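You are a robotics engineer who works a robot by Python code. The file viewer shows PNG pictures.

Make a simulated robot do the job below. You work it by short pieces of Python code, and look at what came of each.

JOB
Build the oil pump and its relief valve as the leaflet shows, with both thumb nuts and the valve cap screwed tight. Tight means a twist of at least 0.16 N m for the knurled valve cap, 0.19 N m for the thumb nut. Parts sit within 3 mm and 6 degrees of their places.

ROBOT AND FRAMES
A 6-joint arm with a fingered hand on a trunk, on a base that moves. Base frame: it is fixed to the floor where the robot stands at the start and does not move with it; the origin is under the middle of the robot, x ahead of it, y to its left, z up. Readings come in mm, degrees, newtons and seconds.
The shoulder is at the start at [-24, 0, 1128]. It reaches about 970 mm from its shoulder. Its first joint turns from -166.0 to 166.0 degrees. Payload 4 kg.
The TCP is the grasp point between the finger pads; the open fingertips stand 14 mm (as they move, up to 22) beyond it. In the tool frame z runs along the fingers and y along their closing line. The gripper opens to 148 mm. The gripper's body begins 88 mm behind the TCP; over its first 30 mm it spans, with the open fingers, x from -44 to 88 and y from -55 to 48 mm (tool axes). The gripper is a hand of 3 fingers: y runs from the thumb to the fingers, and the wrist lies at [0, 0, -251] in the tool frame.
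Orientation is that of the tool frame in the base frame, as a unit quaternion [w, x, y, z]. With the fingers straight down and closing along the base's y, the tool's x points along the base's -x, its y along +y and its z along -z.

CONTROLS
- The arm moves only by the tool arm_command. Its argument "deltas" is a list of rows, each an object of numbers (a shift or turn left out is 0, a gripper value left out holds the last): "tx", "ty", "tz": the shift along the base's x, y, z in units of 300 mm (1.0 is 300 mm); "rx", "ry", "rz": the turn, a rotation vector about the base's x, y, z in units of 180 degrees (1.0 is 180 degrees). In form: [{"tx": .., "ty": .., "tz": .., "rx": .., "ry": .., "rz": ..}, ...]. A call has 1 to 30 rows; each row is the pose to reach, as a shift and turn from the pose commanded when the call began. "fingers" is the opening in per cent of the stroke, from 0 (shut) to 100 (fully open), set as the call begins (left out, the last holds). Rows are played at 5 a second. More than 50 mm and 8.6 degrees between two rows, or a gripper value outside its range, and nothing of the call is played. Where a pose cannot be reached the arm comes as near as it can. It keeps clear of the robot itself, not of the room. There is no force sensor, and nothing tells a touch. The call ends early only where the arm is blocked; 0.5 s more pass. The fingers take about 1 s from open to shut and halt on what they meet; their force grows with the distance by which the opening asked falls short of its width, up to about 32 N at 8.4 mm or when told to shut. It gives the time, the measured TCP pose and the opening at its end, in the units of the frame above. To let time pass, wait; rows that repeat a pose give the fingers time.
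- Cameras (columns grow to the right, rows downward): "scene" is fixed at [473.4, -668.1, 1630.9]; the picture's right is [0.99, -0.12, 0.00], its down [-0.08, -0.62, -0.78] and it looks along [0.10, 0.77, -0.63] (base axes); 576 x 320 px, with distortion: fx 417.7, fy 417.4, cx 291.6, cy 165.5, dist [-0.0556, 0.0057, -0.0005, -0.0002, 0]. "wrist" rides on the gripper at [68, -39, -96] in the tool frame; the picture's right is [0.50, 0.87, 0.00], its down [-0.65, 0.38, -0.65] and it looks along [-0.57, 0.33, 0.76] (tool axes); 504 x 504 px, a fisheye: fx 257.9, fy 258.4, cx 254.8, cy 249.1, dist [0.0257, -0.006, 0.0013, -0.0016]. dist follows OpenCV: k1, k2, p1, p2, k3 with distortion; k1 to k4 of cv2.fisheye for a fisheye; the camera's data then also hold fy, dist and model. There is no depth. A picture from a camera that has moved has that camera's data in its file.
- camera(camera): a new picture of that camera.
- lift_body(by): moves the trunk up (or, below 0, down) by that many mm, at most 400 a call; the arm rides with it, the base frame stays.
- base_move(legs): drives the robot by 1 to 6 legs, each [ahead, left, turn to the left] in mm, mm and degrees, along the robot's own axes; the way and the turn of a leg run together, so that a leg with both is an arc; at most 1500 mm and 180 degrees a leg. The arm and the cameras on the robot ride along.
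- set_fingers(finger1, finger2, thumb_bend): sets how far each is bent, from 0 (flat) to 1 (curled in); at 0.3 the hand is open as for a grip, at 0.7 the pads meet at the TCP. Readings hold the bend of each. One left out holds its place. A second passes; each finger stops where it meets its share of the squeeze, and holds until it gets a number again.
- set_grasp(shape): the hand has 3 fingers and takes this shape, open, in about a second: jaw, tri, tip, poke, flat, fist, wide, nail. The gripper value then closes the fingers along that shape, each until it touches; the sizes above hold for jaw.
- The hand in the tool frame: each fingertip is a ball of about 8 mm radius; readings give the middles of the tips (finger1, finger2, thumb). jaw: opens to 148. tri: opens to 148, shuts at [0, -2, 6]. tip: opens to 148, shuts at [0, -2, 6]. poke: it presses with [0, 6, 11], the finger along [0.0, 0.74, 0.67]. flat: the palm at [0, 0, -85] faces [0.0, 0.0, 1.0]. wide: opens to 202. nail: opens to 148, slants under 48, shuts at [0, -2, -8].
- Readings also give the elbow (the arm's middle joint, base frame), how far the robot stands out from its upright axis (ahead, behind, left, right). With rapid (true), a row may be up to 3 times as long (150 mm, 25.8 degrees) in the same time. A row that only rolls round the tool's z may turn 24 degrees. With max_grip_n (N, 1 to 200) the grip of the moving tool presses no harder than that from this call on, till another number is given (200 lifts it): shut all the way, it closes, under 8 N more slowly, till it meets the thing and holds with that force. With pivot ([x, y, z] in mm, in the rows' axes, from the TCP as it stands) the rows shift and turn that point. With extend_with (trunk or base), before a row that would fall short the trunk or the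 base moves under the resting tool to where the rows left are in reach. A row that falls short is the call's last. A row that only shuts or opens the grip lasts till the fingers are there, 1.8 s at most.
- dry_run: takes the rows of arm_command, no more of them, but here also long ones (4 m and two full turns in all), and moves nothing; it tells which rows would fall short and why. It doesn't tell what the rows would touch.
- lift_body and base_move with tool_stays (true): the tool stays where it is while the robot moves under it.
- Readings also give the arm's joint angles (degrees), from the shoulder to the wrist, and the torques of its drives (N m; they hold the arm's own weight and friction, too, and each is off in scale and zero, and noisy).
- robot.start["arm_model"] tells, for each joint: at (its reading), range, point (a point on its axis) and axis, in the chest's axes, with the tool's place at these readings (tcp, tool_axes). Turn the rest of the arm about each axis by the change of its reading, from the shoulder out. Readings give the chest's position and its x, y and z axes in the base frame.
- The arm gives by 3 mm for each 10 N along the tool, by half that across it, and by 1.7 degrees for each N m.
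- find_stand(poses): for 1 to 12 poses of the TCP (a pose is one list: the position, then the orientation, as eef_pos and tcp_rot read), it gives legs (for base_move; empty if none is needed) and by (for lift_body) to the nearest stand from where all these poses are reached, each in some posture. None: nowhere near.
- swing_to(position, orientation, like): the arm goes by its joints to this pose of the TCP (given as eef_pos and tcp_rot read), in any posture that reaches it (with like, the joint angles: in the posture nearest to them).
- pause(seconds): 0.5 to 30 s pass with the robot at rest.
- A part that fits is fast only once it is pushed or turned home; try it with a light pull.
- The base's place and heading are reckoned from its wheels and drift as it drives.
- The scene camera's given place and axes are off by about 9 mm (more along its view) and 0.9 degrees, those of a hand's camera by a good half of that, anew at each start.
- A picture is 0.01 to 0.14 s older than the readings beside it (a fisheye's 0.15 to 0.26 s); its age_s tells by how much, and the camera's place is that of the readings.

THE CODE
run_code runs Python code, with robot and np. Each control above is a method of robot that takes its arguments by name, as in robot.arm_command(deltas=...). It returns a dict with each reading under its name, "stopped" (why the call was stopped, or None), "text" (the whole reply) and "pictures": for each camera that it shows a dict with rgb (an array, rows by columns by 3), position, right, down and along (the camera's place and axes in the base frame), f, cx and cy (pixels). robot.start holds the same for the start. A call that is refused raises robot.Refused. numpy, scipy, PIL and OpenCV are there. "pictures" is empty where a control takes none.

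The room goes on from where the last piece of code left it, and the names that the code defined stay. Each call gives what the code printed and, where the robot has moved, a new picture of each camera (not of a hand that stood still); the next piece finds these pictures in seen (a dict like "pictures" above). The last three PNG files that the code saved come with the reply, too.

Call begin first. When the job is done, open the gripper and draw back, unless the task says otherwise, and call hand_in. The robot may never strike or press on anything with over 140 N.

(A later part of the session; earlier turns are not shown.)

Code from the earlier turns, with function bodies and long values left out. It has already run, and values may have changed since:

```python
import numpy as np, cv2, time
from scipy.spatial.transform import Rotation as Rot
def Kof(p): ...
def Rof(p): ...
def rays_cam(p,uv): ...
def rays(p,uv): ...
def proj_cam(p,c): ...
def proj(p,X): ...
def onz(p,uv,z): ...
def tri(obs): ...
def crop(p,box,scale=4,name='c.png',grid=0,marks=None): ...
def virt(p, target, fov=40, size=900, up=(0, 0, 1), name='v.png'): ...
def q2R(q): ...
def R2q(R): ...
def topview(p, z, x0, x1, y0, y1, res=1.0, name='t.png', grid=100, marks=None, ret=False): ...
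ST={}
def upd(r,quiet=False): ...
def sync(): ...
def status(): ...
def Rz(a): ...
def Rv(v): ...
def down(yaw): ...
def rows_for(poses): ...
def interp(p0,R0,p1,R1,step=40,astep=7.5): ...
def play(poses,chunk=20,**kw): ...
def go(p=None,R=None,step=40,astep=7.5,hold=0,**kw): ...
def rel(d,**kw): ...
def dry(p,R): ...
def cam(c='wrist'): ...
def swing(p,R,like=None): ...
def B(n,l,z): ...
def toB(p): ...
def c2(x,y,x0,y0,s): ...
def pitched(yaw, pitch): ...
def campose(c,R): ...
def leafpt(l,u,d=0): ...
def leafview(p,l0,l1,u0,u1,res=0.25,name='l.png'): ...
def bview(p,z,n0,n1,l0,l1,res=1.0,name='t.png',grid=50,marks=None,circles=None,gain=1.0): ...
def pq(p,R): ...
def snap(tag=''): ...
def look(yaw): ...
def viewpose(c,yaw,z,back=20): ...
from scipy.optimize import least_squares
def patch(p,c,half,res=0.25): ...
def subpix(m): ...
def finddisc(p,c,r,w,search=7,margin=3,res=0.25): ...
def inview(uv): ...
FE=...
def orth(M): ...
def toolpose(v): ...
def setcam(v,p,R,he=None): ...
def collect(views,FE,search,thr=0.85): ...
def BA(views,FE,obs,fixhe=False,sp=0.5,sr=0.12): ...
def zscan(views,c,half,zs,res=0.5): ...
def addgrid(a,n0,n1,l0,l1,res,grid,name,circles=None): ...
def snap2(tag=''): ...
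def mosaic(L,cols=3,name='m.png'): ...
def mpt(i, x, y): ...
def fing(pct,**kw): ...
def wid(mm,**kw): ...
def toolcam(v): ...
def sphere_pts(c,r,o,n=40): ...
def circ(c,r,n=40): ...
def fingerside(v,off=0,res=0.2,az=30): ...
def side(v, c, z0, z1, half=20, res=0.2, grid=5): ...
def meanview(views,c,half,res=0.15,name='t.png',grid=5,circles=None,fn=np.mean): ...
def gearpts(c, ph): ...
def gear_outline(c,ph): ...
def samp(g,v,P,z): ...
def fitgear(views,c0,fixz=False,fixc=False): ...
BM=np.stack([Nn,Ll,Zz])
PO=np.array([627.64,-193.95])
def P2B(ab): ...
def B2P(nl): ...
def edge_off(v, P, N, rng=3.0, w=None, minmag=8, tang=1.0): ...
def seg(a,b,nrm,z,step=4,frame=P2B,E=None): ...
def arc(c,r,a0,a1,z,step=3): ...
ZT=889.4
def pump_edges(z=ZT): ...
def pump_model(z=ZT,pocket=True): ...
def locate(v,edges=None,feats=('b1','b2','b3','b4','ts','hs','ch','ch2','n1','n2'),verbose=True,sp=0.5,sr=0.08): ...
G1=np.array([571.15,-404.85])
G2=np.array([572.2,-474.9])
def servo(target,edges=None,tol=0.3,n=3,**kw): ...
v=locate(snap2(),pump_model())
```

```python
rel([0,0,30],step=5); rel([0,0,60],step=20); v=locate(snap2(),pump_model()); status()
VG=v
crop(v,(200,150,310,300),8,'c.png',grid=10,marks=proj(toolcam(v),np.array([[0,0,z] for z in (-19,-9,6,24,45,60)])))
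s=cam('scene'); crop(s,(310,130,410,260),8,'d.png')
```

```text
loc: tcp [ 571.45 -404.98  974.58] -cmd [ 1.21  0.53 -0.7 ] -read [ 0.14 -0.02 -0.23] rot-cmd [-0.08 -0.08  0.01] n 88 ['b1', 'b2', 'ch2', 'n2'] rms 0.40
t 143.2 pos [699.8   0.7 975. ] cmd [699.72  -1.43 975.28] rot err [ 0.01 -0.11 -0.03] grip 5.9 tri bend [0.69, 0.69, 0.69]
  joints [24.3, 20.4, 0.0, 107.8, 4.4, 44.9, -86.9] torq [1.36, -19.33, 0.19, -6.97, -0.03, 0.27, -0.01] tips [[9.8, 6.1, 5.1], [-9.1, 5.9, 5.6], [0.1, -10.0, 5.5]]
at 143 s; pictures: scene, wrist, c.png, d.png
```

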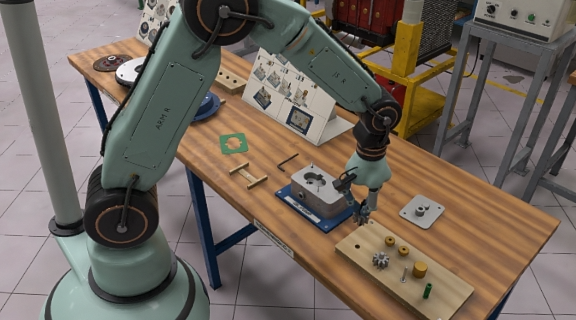

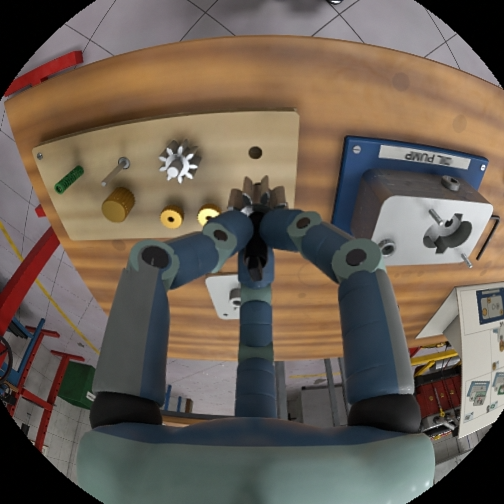

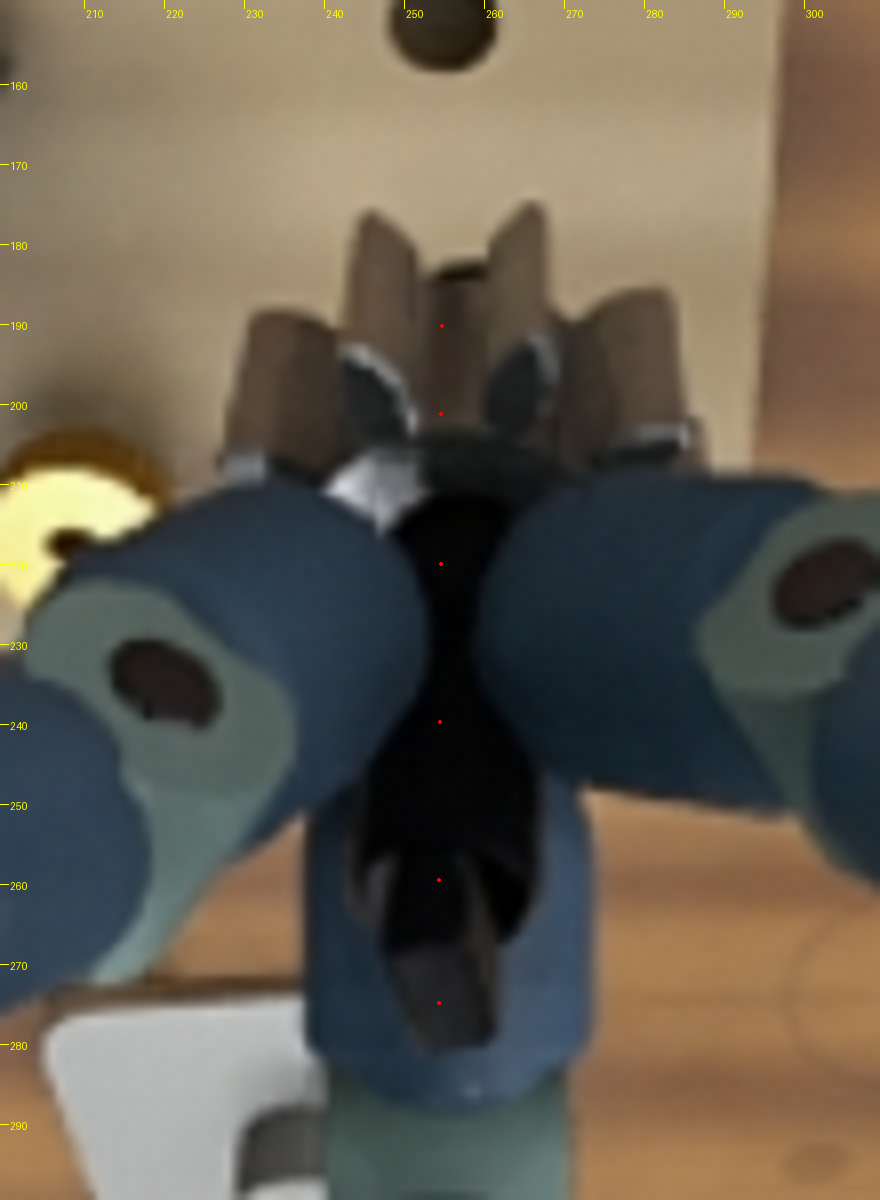

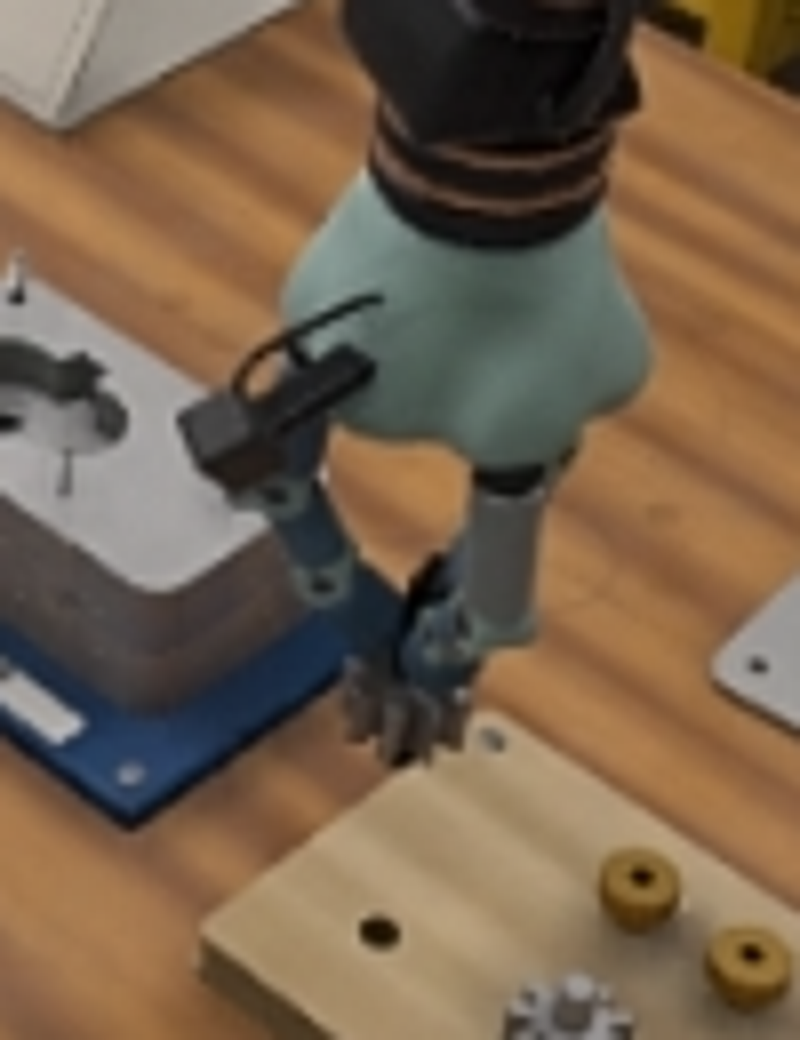

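```python
# hand frame H: bench axes when the hand is at look(0); origin TCP
R00=look(0)
def handcam(v):
    d=dict(v); setcam(d,np.zeros(3),R00); return d
def fitpose(v,model,uv,x0,prior=(3,3,0.5,3,3,5)):
    h=handcam(v); x0=np.array(x0,float)
    def pts(x): return (np.array(model)@Rv([x[3],x[4],0]).dot(Rz(x[5])).T+x[:3])
    def f(x): return np.r_[((proj(h,pts(x)@BM)-uv)/0.4).ravel(),(x-x0)/np.array(prior)]
    s=least_squares(f,x0); sd=np.sqrt(np.diag(np.linalg.inv(s.jac.T@s.jac)))
    print('pose',s.x,'sd',sd,'res px',(f(s.x)[:-6]*0.4).round(1)); return s.x,pts
def tooth(k,z,r=18.4): a=np.radians(40*k); return [r*np.cos(a),r*np.sin(a),z]
px=lambda L,x0,y0,s: np.array([c2(x,y,x0,y0,s) for x,y in L])
# origin: centre of gear's top face
model=[tooth(5,-21),tooth(5,0),tooth(4,-21),tooth(4,0),tooth(6,-21),tooth(6,0),tooth(3,-21),tooth(3,0),[0,0,43]]
uv=px([(370,210),(347,347),(533,201),(545,338),(252,316),(221,462),(670,295),(690,432),(443,996)],200,150,8)
xg,pts=fitpose(VG,model,uv,[0,0,-24.2,0,0,5.5])
```

```text
pose [ -1.35   1.6  -23.32   1.65   0.21   4.18] sd [0.25 0.11 0.41 0.22 0.35 0.45] res px [-0.1  0.4  0.4  0.1  0.3  0.3 -0.9 -0.1  0.6 -0.2  0.5 -0.6 -0.5 -0.4 -0.7  0.3  0.3  0.1]
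at 143 s; pictures: none, as the robot has not moved
```

```python
def toolfor(q,Rq,target,Rdes):
    # part point q / rotation Rq in hand frame H; wanted place in bench frame -> tcp (bench), tool R (base)
    Rrel=Rdes@Rq.T
    return np.array(target,float)-Rrel@np.array(q,float), BM.T@Rrel@BM@R00
def partat(v,q):
    Rrel=BM@v['tR']@R00.T@BM.T; return toB(v['tp'])+np.array(q)@Rrel.T
O1=P2B([0,15.8]); O2=P2B([0,-15.8]); print(O1,O2)
Rq=Rv([1.65,0.1,0])@Rz(4.2); q=np.array([-1.1,2.25,-44.8])
t,R=toolfor(q,Rq,[*O1,945],Rz(10.9))
go(B(t[0],t[1],995),R); 
t,R=toolfor(q,Rq,[*O1,893.5],Rz(10.9)); go(B(*t),R,step=12)
v=servo(t,pump_model(),n=2); print(partat(v,q))
def rimmarks(v):
    E=pump_edges(); return proj(v,np.vstack([E[k][0] for k in E])@BM)
crop(v,(170,130,340,300),7,'c.png',grid=10,marks=rimmarks(v))
```

```text
[ 627.38 -178.15] [ 627.9  -209.75]
  loc: tcp [ 629.08 -178.7   938.59] -cmd [0.58 0.28 0.24] -read [0.69 0.66 0.3 ] rot-cmd [-0.07  0.14  0.01] n 68 ['b1', 'b2', 'ts', 'hs', 'ch', 'ch2'] rms 0.35
  loc: tcp [ 629.13 -179.2   938.15] -cmd [1.2  0.07 0.04] -read [ 0.45 -0.24 -0.14] rot-cmd [-0.05  0.12  0.  ] n 68 ['b1', 'b2', 'ts', 'hs', 'ch', 'ch2'] rms 0.39
  loc: tcp [ 627.88 -179.25  938.66] -cmd [ 0.56 -0.2   0.35] -read [-0.24 -0.76 -0.58] rot-cmd [-0.09  0.15  0.01] n 70 ['b1', 'b2', 'ts', 'hs', 'ch', 'ch2'] rms 0.38
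[ 626.64 -178.48  893.81]
at 150 s; pictures: scene, wrist, c.png
```

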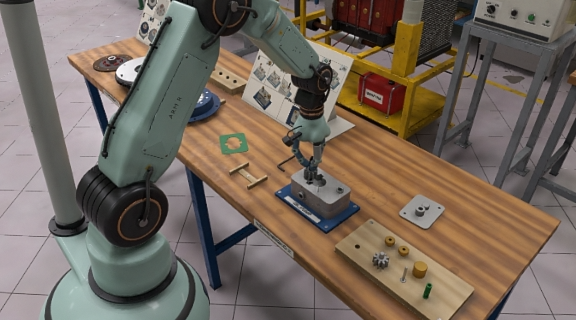

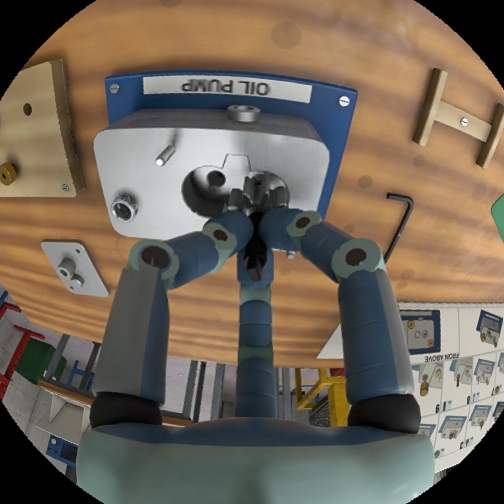

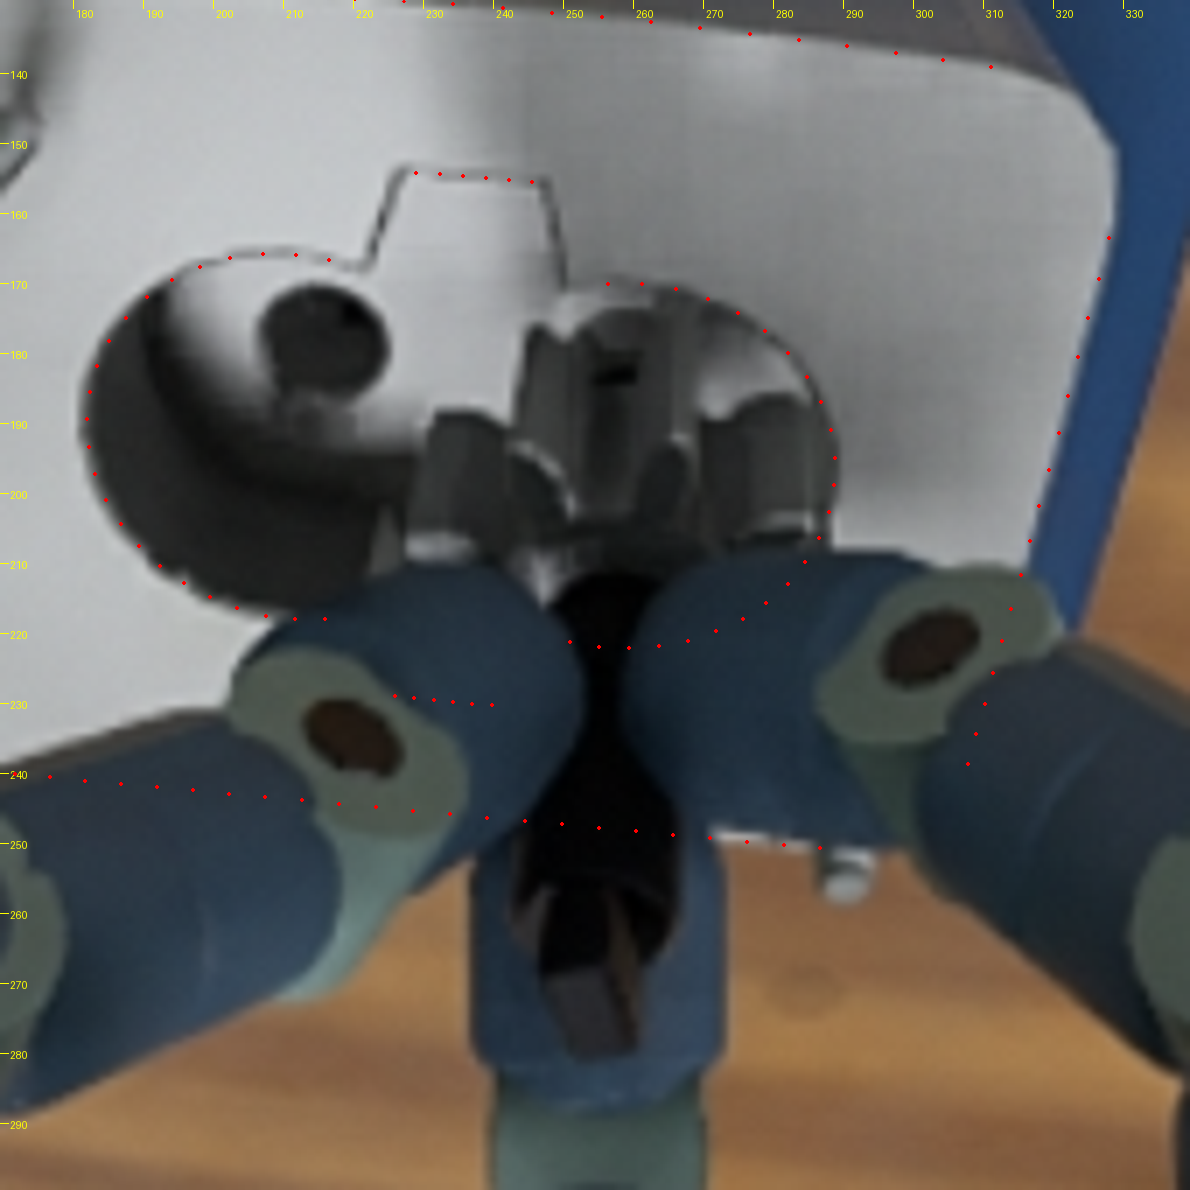

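```python
def shift(a,b,box,m=12):
    x0,y0,x1,y1=box; A=a['rgb'][y0:y1,x0:x1].astype(np.float32); Bm=b['rgb'][y0-m:y1+m,x0-m:x1+m].astype(np.float32)
    j,i,s=subpix(cv2.matchTemplate(Bm,A,cv2.TM_CCOEFF_NORMED)); return np.array([i-m,j-m,s])
def descend(v,q,xy,dzs,box=None,ref=None,edges=None,gain=0.8,zlim=0.9,slim=1.5,**kw):
    ref=ref or v; edges=edges or pump_model()
    for dz in dzs:
        e=np.array(xy)-partat(v,q)[:2]
        go(ST['cp']+np.r_[gain*e,-dz]@BM,step=2.5)
        v=locate(snap2(),edges,verbose=False,**kw); ez=v['tp'][2]-v['cp'][2]
        sh=shift(ref,v,box) if box else np.zeros(3)
        print('part',partat(v,q),'tcp-cmd',toB(v['tp']-v['cp']),'slip',sh,'tq',v['rd']['joint torques'])
        if ez>zlim or np.hypot(sh[0],sh[1])>slim: print('CONTACT?'); break
    return v
v=descend(v,q,O1,[3,3,3,3,3],box=(242,250,270,284))
crop(v,(170,130,340,300),6,'c.png',grid=10,marks=rimmarks(v))
```

```text
part [ 627.58 -177.8   890.73] tcp-cmd [0.9  0.21 0.26] slip [ 0.01 -0.    1.  ] tq [0.3, -21.66, 0.28, -6.65, -0.06, 0.3, -0.03]
part [ 626.98 -178.61  887.75] tcp-cmd [ 0.47 -0.32  0.29] slip [ 0.01 -0.01  1.  ] tq [0.32, -21.73, 0.01, -6.72, -0.05, 0.32, -0.02]
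part [ 626.55 -178.03  884.78] tcp-cmd [-0.31 -0.09  0.31] slip [ 0.3  -0.05  0.99] tq [0.18, -21.5, 0.17, -6.51, 0.0, 0.38, 0.0]
part [ 627.92 -178.15  881.34] tcp-cmd [ 0.43 -0.11 -0.13] slip [0.14 0.32 0.99] tq [0.11, -21.92, 0.19, -6.92, 0.0, 0.14, -0.03]
part [ 627.27 -177.82  878.98] tcp-cmd [0.18 0.21 0.52] slip [0.32 0.04 0.99] tq [0.19, -21.43, 0.15, -6.53, 0.01, 0.29, -0.01]
at 156 s; pictures: scene, wrist, c.png
```

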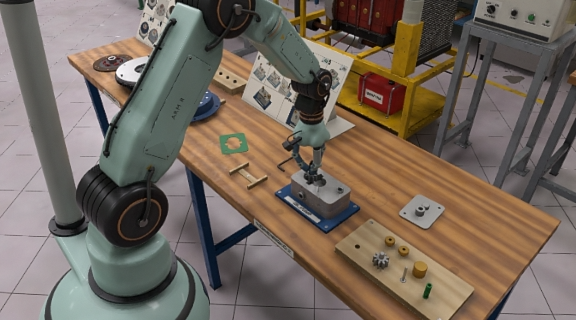

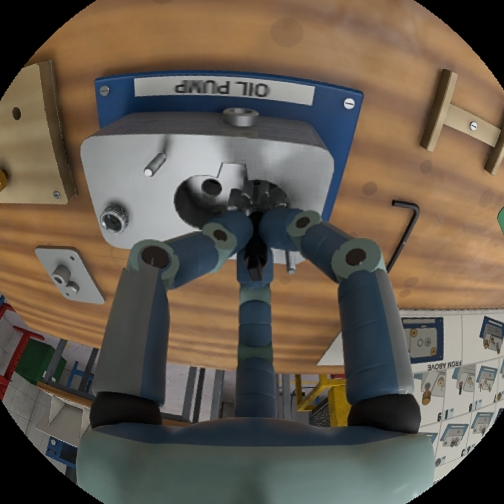

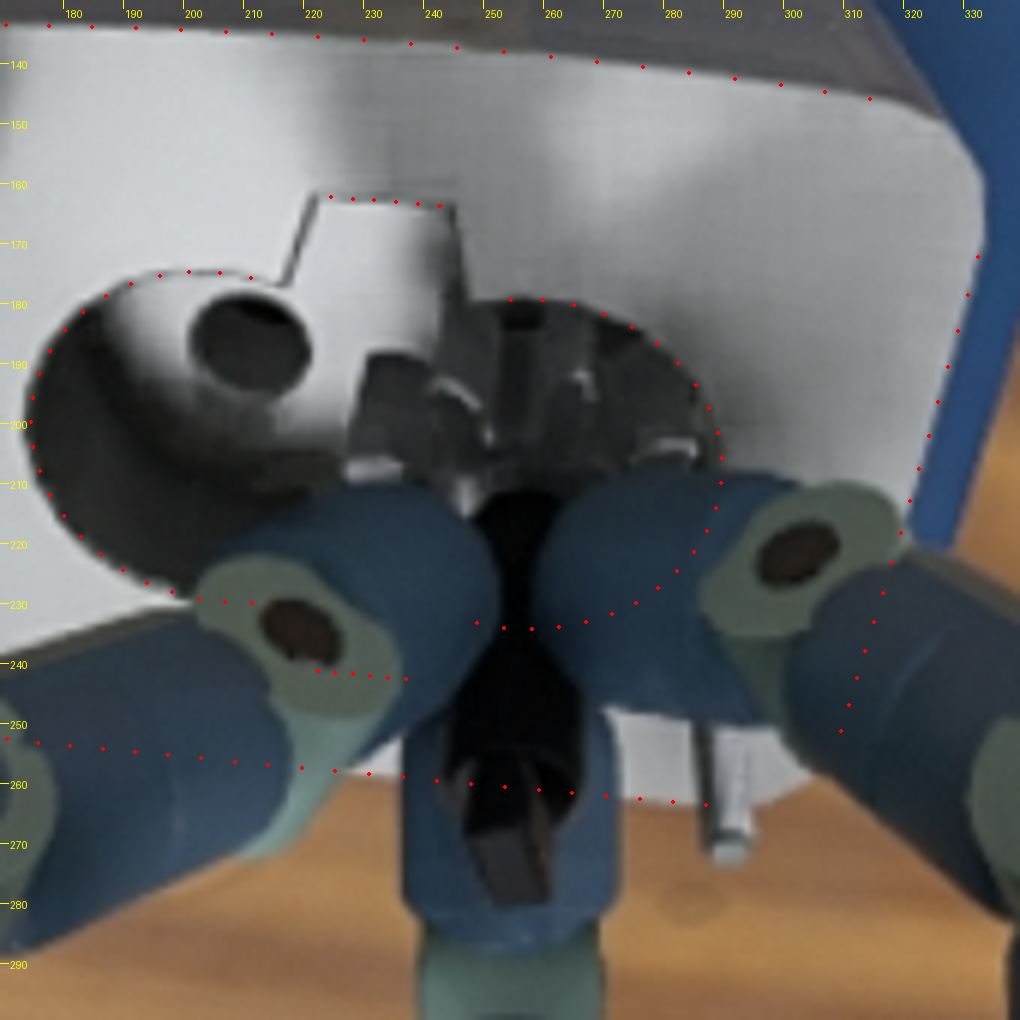

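```python
v=descend(v,q,O1,[3,3,3,1.5,1.5,1.2],box=(242,250,270,284),gain=0.6)
crop(v,(170,130,340,300),5,'c.png',grid=10,marks=rimmarks(v))
```

```text
part [ 627.68 -178.01  875.7 ] tcp-cmd [0.55 0.24 0.23] slip [ 0.   -0.31  0.99] tq [0.02, -21.83, 0.12, -6.49, -0.01, 0.27, 0.02]
part [ 627.6  -178.52  871.93] tcp-cmd [ 0.63 -0.19 -0.53] slip [-0.06 -0.42  0.99] tq [0.21, -21.9, 0.11, -6.49, -0.05, 0.36, 0.0]
part [ 627.66 -178.47  869.42] tcp-cmd [ 0.84 -0.37 -0.04] slip [ 0.2  -0.58  0.99] tq [0.16, -22.05, 0.22, -6.46, -0.05, 0.33, -0.01]
part [ 627.26 -177.82  868.17] tcp-cmd [0.55 0.09 0.21] slip [ 0.46 -0.93  0.98] tq [-0.03, -19.87, 0.18, -5.97, 0.08, 0.05, -0.02]
part [ 627.21 -177.95  867.9 ] tcp-cmd [0.38 0.16 1.44] slip [ 0.59 -1.07  0.99] tq [-0.04, -18.25, 0.15, -5.13, 0.06, 0.19, -0.01]
CONTACT?
at 163 s; pictures: scene, wrist, c.png
```

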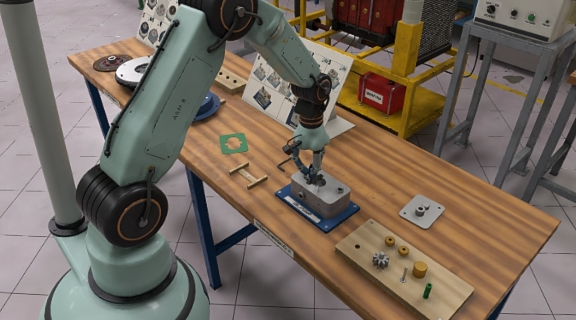

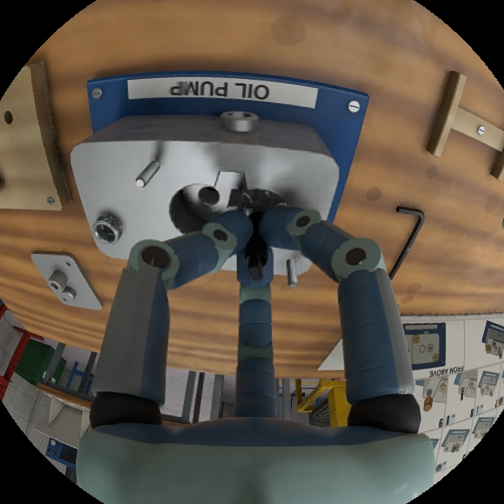

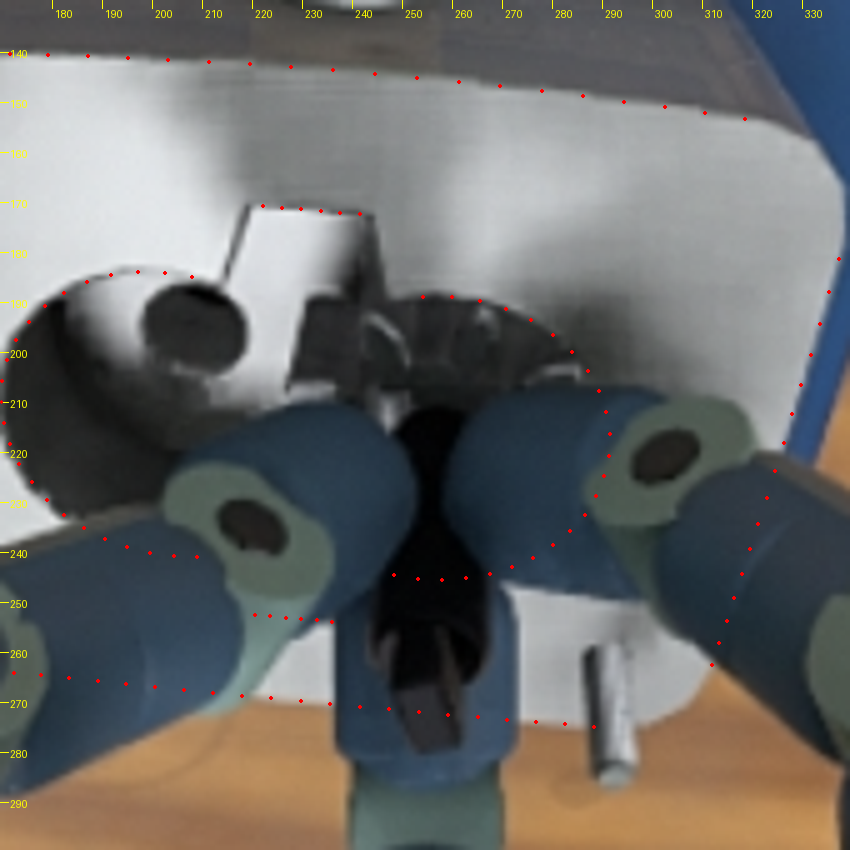

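```python
rel([0,0,1.2]); wid(28); rel([0,0,40],step=10)
A=[]
go(B(660,-190,965),look(0)); A.append(locate(snap2(),pump_model()))
go(B(627,-215,965),look(-60)); A.append(locate(snap2(),pump_model()))
go(B(627,-180,965),look(60)); A.append(locate(snap2(),pump_model()))
g=fitgear(A,[*O1,888]); print(g)
P,N=gear_outline(g[0][:2],g[0][3])
mosaic([meanview([a],[PO[0],PO[1],g[0][2]],45,0.18,None,10,circles=[(p[0],p[1],0.1) for p in P]) for a in A])
```

```text
loc: tcp [ 660.01 -190.06  966.09] -cmd [ 0.01 -0.06  1.09] -read [0.42 0.49 0.25] rot-cmd [ 0.17 -0.03  0.14] n 96 ['b1', 'b2', 'ts', 'hs', 'ch', 'ch2', 'n1'] rms 0.25
  loc: tcp [ 627.16 -214.61  964.37] -cmd [ 0.16  0.39 -0.63] -read [ 0.5   0.43 -0.42] rot-cmd [-0.07 -0.03  0.01] n 82 ['b1', 'b2', 'b3', 'ts', 'ch2', 'n1', 'n2'] rms 0.49
  loc: tcp [ 627.64 -180.3   965.3 ] -cmd [ 0.64 -0.3   0.3 ] -read [-0.44 -0.07  0.58] rot-cmd [0.02 0.03 0.04] n 79 ['b1'] rms 0.35
(array([ 628.05, -177.79,  887.45,   10.69]), np.float64(21.9541573267792))
at 174 s; pictures: scene, wrist, m.png
```

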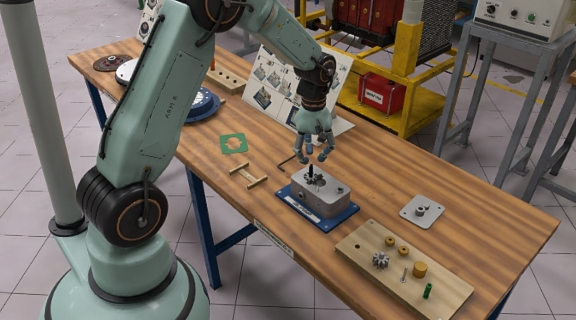

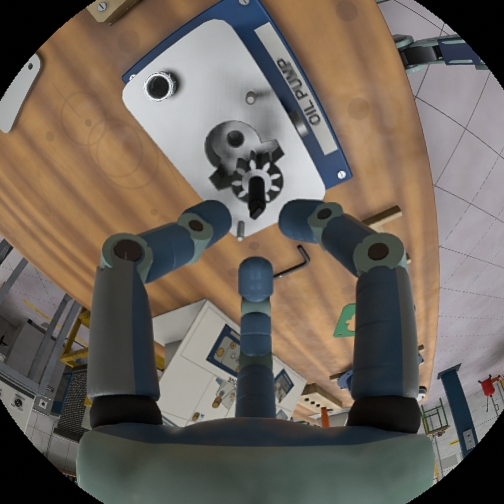

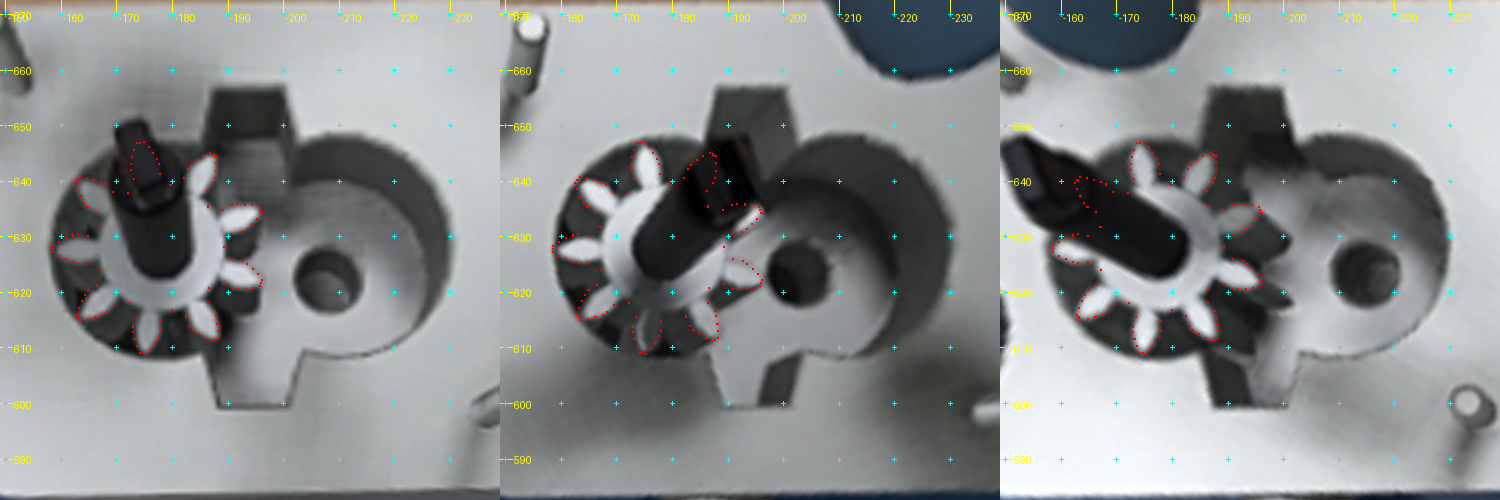

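```python
go(B(*G2,965),look(21)); go(B(*G2,900),step=20); go(B(*G2,879),step=7)
v=servo([*G2,877.8],pump_model(),n=2,tol=0.5); status(); VI0=v
crop(v,(170,130,340,300),6,'c.png',grid=10,marks=proj(v,np.array([B(*G2,z) for z in (861,876.5)])))
```

```text
loc: tcp [ 573.63 -474.63  878.85] -cmd [ 1.43  0.27 -0.15] -read [-0.34 -0.13  0.4 ] rot-cmd [-0.04  0.15  0.15] n 55 ['b2', 'ts', 'ch2', 'n2'] rms 0.76
  loc: tcp [ 572.23 -474.96  877.85] -cmd [ 1.46  0.21 -0.1 ] -read [-0.03  0.37 -0.4 ] rot-cmd [0.01 0.09 0.18] n 47 ['b2', 'ts', 'ch2', 'n2'] rms 0.75
t 179.4 pos [741.3 -56.3 878.9] cmd [740.41 -57.98 877.95] rot err [-0.03  0.11  0.19] grip 28.3 tri bend [0.62, 0.62, 0.63]
  joints [30.9, 34.7, 0.0, 102.7, 6.5, 36.5, -116.8] torq [1.72, -22.14, 0.15, -5.82, -0.04, 0.26, -0.01] tips [[19.3, 10.6, 5.6], [-19.0, 11.5, 6.1], [0.2, -23.0, 5.9]]
at 179 s; pictures: scene, wrist, c.png
```

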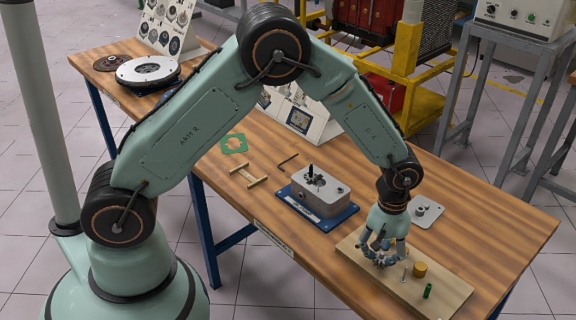

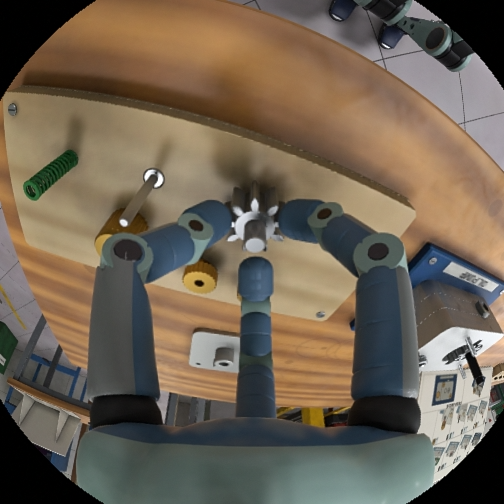

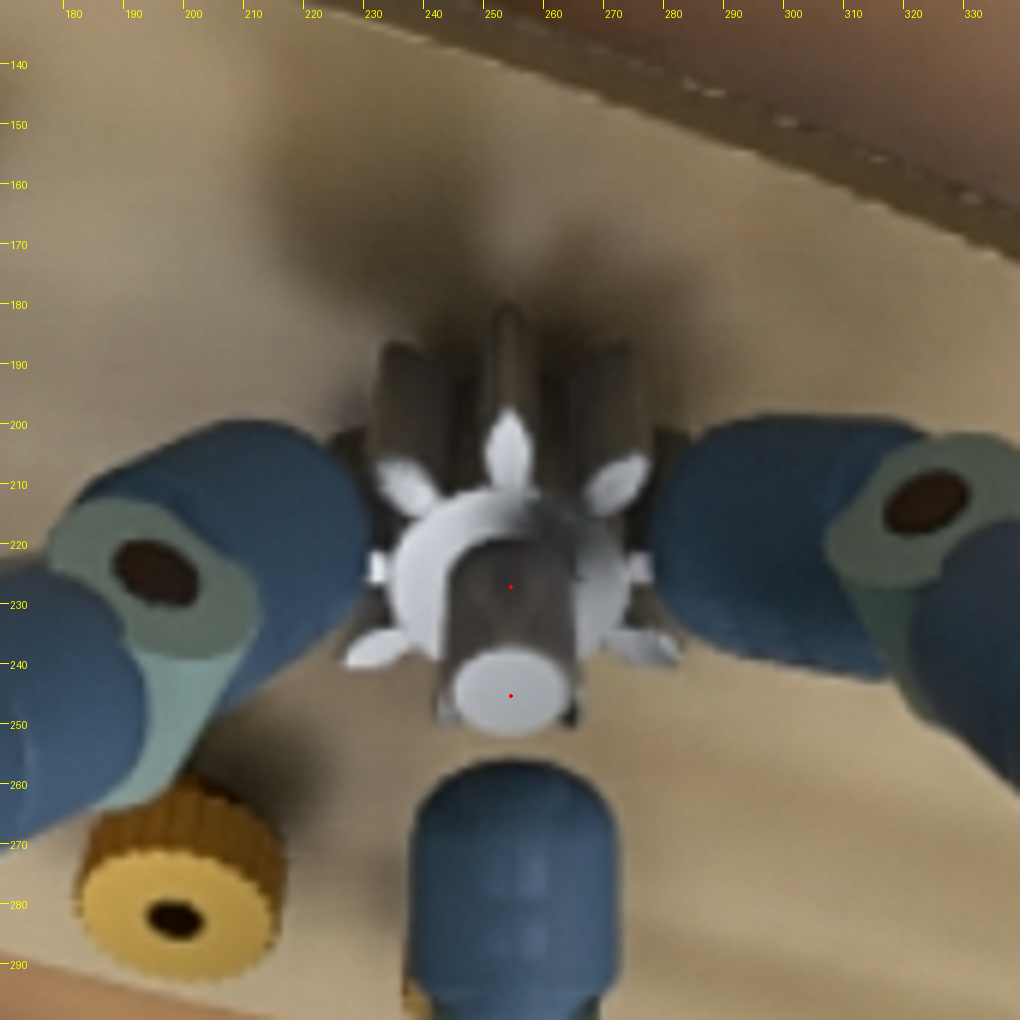

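```python
rel([0,0,-1.0]); v0=locate(snap2(),pump_model()); status()
fing(0,max_grip_n=20); robot.pause(seconds=0.5); v1=locate(snap2(),pump_model()); status()
rel([0,0,25],step=5); rel([0,0,50],step=20); v=locate(snap2(),pump_model()); status(); VI=v
mosaic([crop(a,(215,165,295,265),6,None,grid=10) for a in (v0,v1,v)])
```

```text
loc: tcp [ 571.84 -474.58  876.44] -cmd [ 1.07  0.59 -0.51] -read [ 0.12  0.34 -0.23] rot-cmd [-0.    0.08  0.18] n 36 ['b2', 'ts', 'ch2', 'n2'] rms 0.39
t 180.6 pos [740.9 -56.8 877.1] cmd [740.41 -57.98 876.95] rot err [-0.03  0.11  0.19] grip 28.3 tri bend [0.62, 0.62, 0.63]
  joints [30.9, 34.8, 0.0, 102.8, 6.5, 36.2, -116.8] torq [1.81, -22.05, 0.2, -5.79, -0.05, 0.27, 0.01] tips [[19.3, 10.6, 5.6], [-19.0, 11.5, 6.1], [0.2, -23.0, 5.9]]
  loc: tcp [ 571.6  -475.09  876.3 ] -cmd [ 0.83  0.08 -0.65] -read [-0.15 -0.45 -0.09] rot-cmd [-0.02  0.07  0.17] n 44 ['b2', 'ts', 'ch2', 'n2'] rms 0.76
t 182.9 pos [740.5 -55.9 876.6] cmd [740.41 -57.98 876.95] rot err [-0.03  0.11  0.19] grip 9.7 tri bend [0.69, 0.68, 0.68]
  joints [30.9, 34.8, 0.0, 102.8, 6.4, 36.2, -116.7] torq [0.91, -22.24, 0.26, -5.67, 0.22, 0.42, -0.03] tips [[9.1, 5.1, 5.0], [-10.7, 8.0, 3.9], [-0.3, -10.1, 4.5]]
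  loc: tcp [ 571.93 -475.03  952.65] -cmd [1.17 0.14 0.7 ] -read [-0.33  0.34 -0.63] rot-cmd [-0.07  0.15  0.21] n 74 ['b2', 'ch2'] rms 0.51
t 185.7 pos [741.2 -56.2 953.6] cmd [740.41 -57.98 951.95] rot err [-0.03  0.11  0.19] grip 9.5 tri bend [0.69, 0.69, 0.68]
  joints [31.5, 26.9, 0.0, 101.5, 5.5, 45.4, -116.0] torq [1.76, -21.09, 0.11, -6.87, -0.03, 0.21, 0.0] tips [[9.1, 5.1, 5.0], [-11.8, 6.4, 4.2], [-0.1, -9.1, 4.7]]
at 186 s; pictures: scene, wrist, m.png
```

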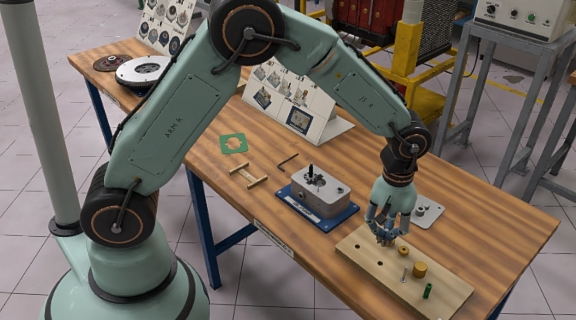

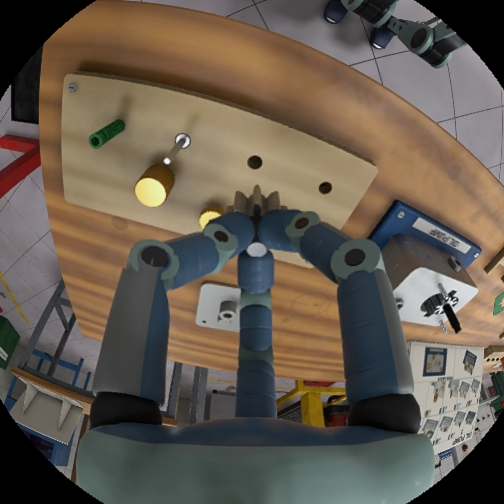

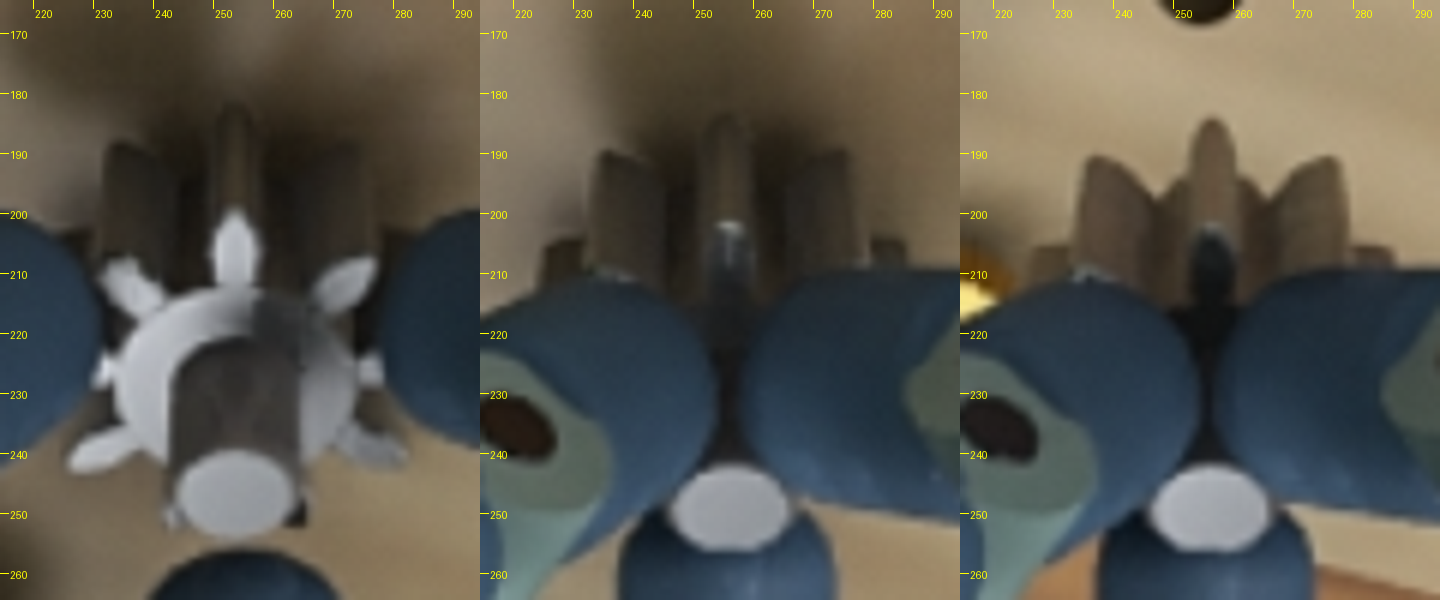

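```python
model=[tooth(5,-21),tooth(5,0),tooth(6,-21),tooth(4,-21),[0,0,15.3]]
xa,_=fitpose(v0,model,px([(235,104),(235,212),(113,142),(357,143),(235,493)],215,165,6),[0,0,-15.5,0,0,-20],prior=(3,3,0.3,3,3,5))
print('expected',Rz(-21)@(np.r_[G2,860.85]-toB(v0['tp'])))
xb,_=fitpose(VI,model,px([(252,118),(251,226),(131,157),(375,157),(251,508)],215,165,6),[0,0,-15.0,0,0,-20],prior=(3,3,0.7,3,3,5))
print(xb-xa)
```

```text
pose [ -0.04  -0.51 -15.49  -0.34  -0.35 -20.64] sd [0.21 0.17 0.29 0.46 0.52 0.77] res px [ 0.  -0.2  0.  -0.1  0.2  0.1 -0.2  0.  -0.   0.1]
expected [  0.23  -0.43 -15.59]
pose [  1.07   1.08 -14.79   0.53  -0.78 -19.88] sd [0.39 0.17 0.6  0.46 0.58 0.77] res px [ 0.1 -0.1  0.   0.   0.2  0.  -0.3  0.  -0.  -0. ]
[ 1.12  1.59  0.71  0.87 -0.42  0.76]
at 186 s; pictures: none, as the robot has not moved
```

```python
Rq=Rv([0.87,-0.42,0])@Rz(-19.2); q=np.array([1.45,1.48,-35.9])
rel([0,0,40])
t,R=toolfor(q,Rq,[*O2,893.5],Rz(10.8))
go(B(t[0],t[1],992),R); go(B(t[0],t[1],950),step=15); v=locate(snap2(),pump_model()); e=O2-partat(v,q)[:2]
go(B(t[0]+e[0],t[1]+e[1],t[2]),step=8)
v=servo(t,pump_model(),n=1,tol=0.5); print(partat(v,q), shift(VI,v,(244,240,268,258)))
crop(v,(170,130,340,300),6,'c.png',grid=10,marks=rimmarks(v))
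```

```text
loc: tcp [ 627.98 -209.96  951.03] -cmd [0.64 1.19 1.03] -read [ 0.26 -0.72 -0.12] rot-cmd [-0.2  -0.03  0.1 ] n 76 ['b1', 'b2', 'ts', 'hs', 'ch', 'ch2'] rms 0.27
  loc: tcp [ 627.19 -212.01  930.21] -cmd [0.52 0.21 0.79] -read [ 0.91 -0.73 -0.28] rot-cmd [-0.22 -0.02  0.08] n 70 ['b1', 'b2', 'ts', 'hs', 'ch', 'ch2'] rms 0.29
  loc: tcp [ 627.41 -210.84  929.08] -cmd [0.59 0.52 0.44] -read [-0.08  0.09  0.1 ] rot-cmd [-0.21 -0.03  0.09] n 71 ['b1', 'b2', 'ts', 'hs', 'ch', 'ch2'] rms 0.27
[ 627.99 -209.57  893.15] [-1.46 -0.53  0.96]
at 193 s; pictures: scene, wrist, c.png
```

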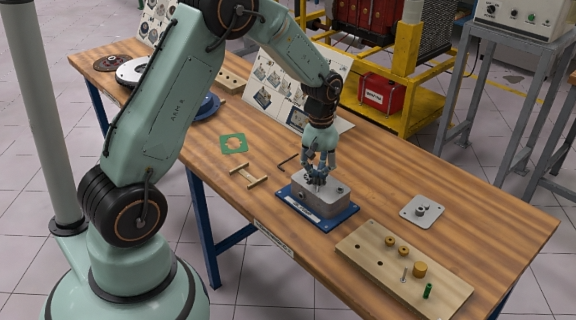

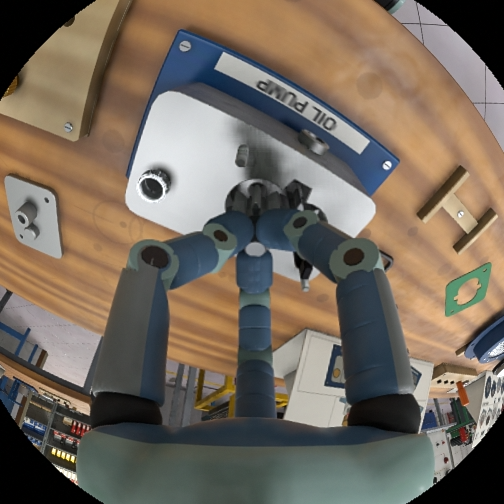

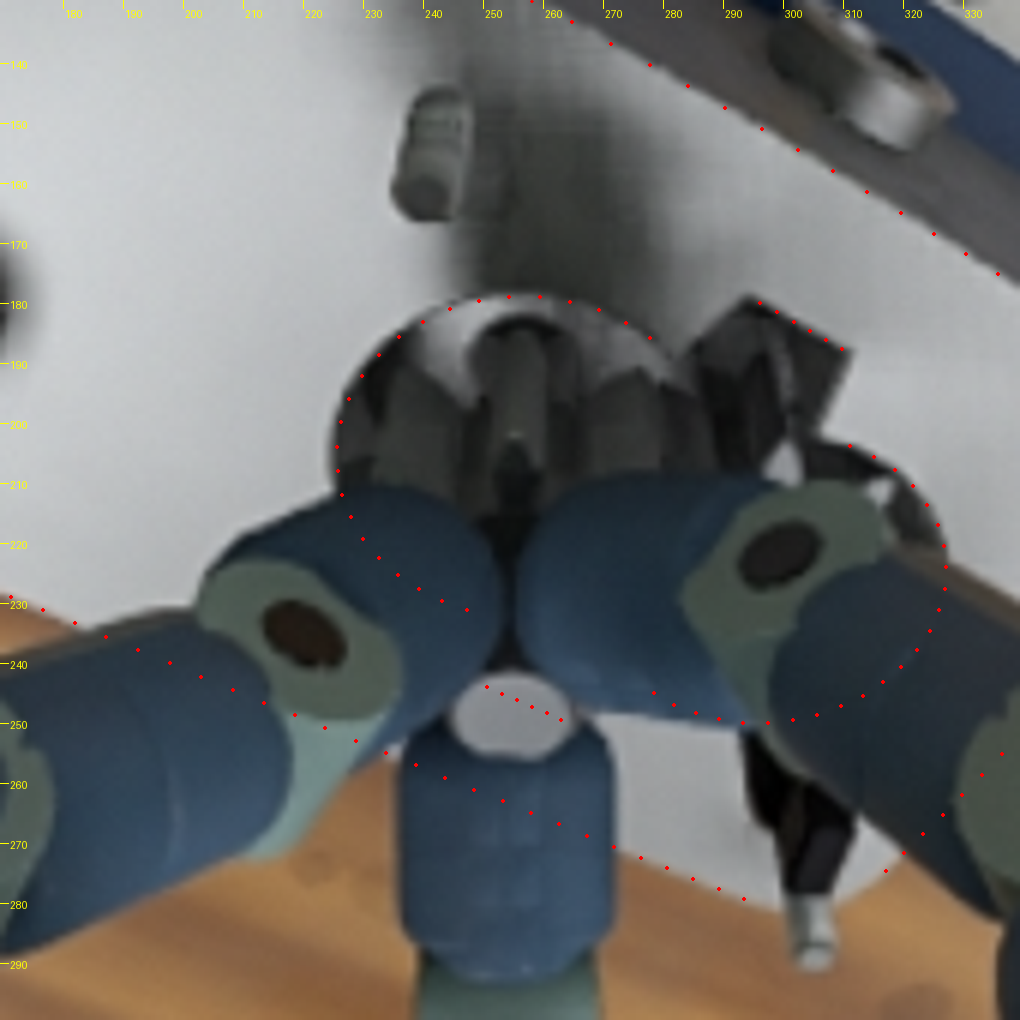

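```python
xc,pts=fitpose(v,model,px([(518,329),(516,433),(400,367),(640,367),(511,717)],170,130,6),[0,0,-14.9,0,0,-20],prior=(3,3,0.4,3,3,5))
x=xc-xa+np.array([0.23,-0.43,-15.59,0,0,-20]); print(x)
q=x[:3]+Rv([x[3],x[4],0])@np.array([0,0,-21.]); print(q,partat(v,q))
v=descend(v,q,O2,[2.5,2,2,2,3,3],box=(244,240,268,258))
crop(v,(170,130,340,300),6,'c.png',grid=10,marks=rimmarks(v))
```

```text
pose [  1.02   0.49 -14.85   1.14  -1.29 -20.06] sd [0.27 0.17 0.38 0.46 0.53 0.77] res px [ 0.2 -0.3 -0.2  0.2 -0.2 -0.  -0.   0.2  0.2 -0.2]
[  1.3    0.56 -14.94   1.48  -0.94 -19.42]
[  1.64   1.11 -35.93] [ 628.34 -209.8   893.12]
part [ 627.96 -210.25  890.47] tcp-cmd [0.55 0.03 0.29] slip [-0.08 -0.06  0.99] tq [0.46, -21.45, 0.17, -6.55, -0.05, 0.28, 0.0]
part [ 628.05 -210.27  888.41] tcp-cmd [ 0.7  -0.39  0.23] slip [-0.03  0.06  0.99] tq [0.34, -21.36, 0.16, -6.53, -0.03, 0.24, -0.01]
part [ 627.53 -210.    887.45] tcp-cmd [ 0.31 -0.5   1.27] slip [ 0.11 -0.11  0.99] tq [-0.3, -19.99, 0.12, -6.86, 0.13, -0.42, -0.03]
CONTACT?
at 196 s; pictures: scene, wrist, c.png
```

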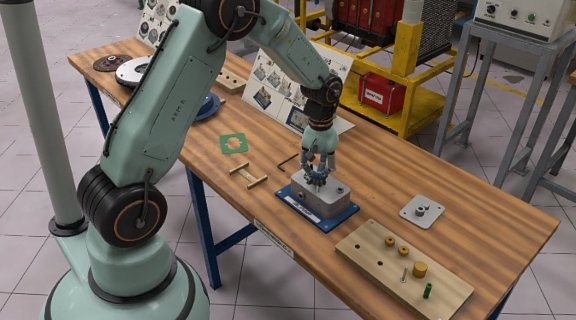

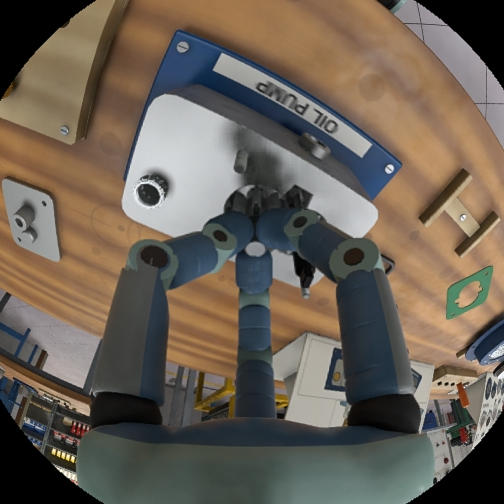

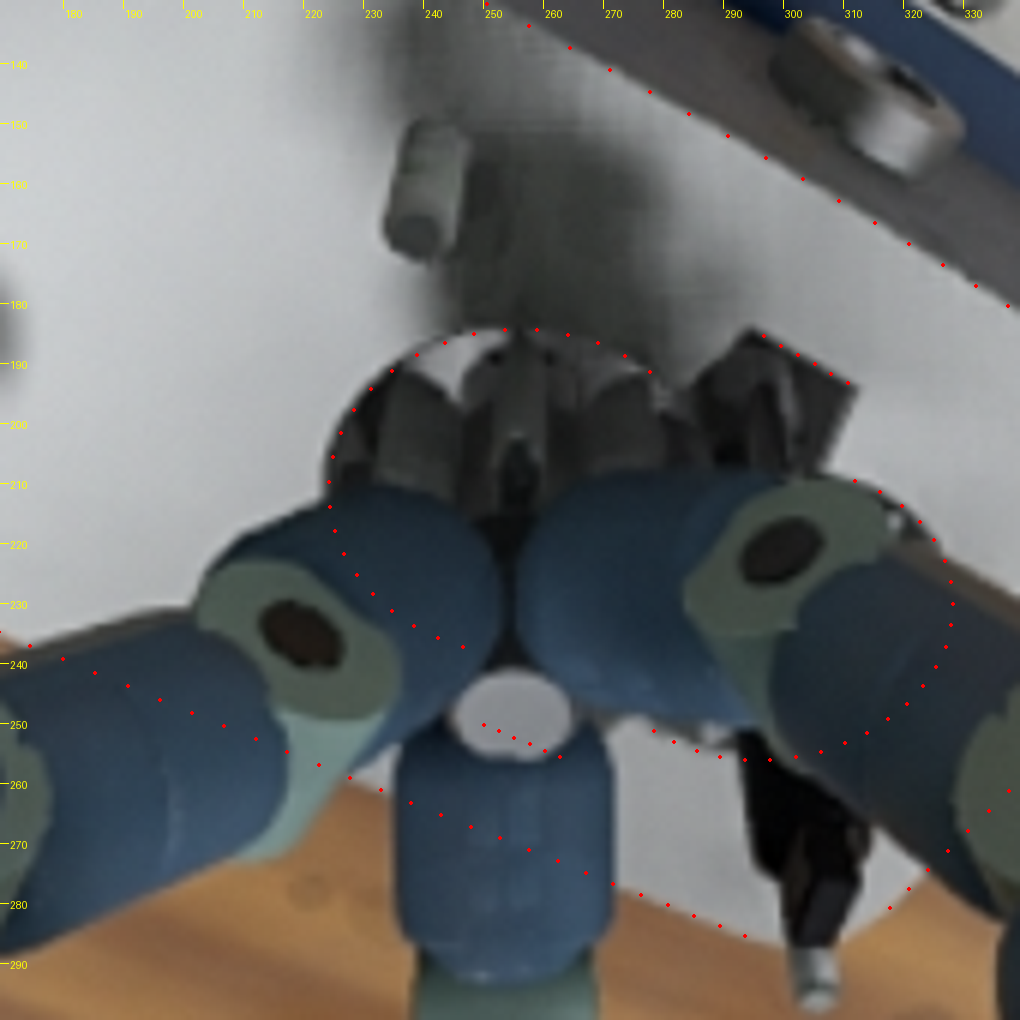

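```python
def twist(a,dz=0,piv=None,**kw):
    p=ST['cp'].copy()
    if piv is not None: p=piv+Rz(a)@(p-piv)
    return go(p+[0,0,dz],Rz(a)@ST['cR'],**kw)
def rep(v,q,ref=None,box=None):
    print('part',partat(v,q),'tcp-cmd',toB(v['tp']-v['cp']),'slip',shift(ref,v,box) if box else '','tq',v['rd']['joint torques'])
ref=v
for a in (3,-6,-2,5):
    twist(a); v=locate(snap2(),pump_model(),verbose=False); print(a,end=' '); rep(v,q,ref,(244,240,268,258))
    if v['tp'][2]-v['cp'][2]<0.6: break
crop(v,(200,160,340,290),6,'c.png',grid=10,marks=rimmarks(v))
```

```text
3 part [ 627.62 -209.96  886.41] tcp-cmd [ 0.46 -0.49  0.23] slip [-0.03 -0.03  0.99] tq [0.41, -21.44, 0.14, -6.69, -0.05, 0.17, 0.02]
at 198 s; pictures: scene, wrist, c.png
```

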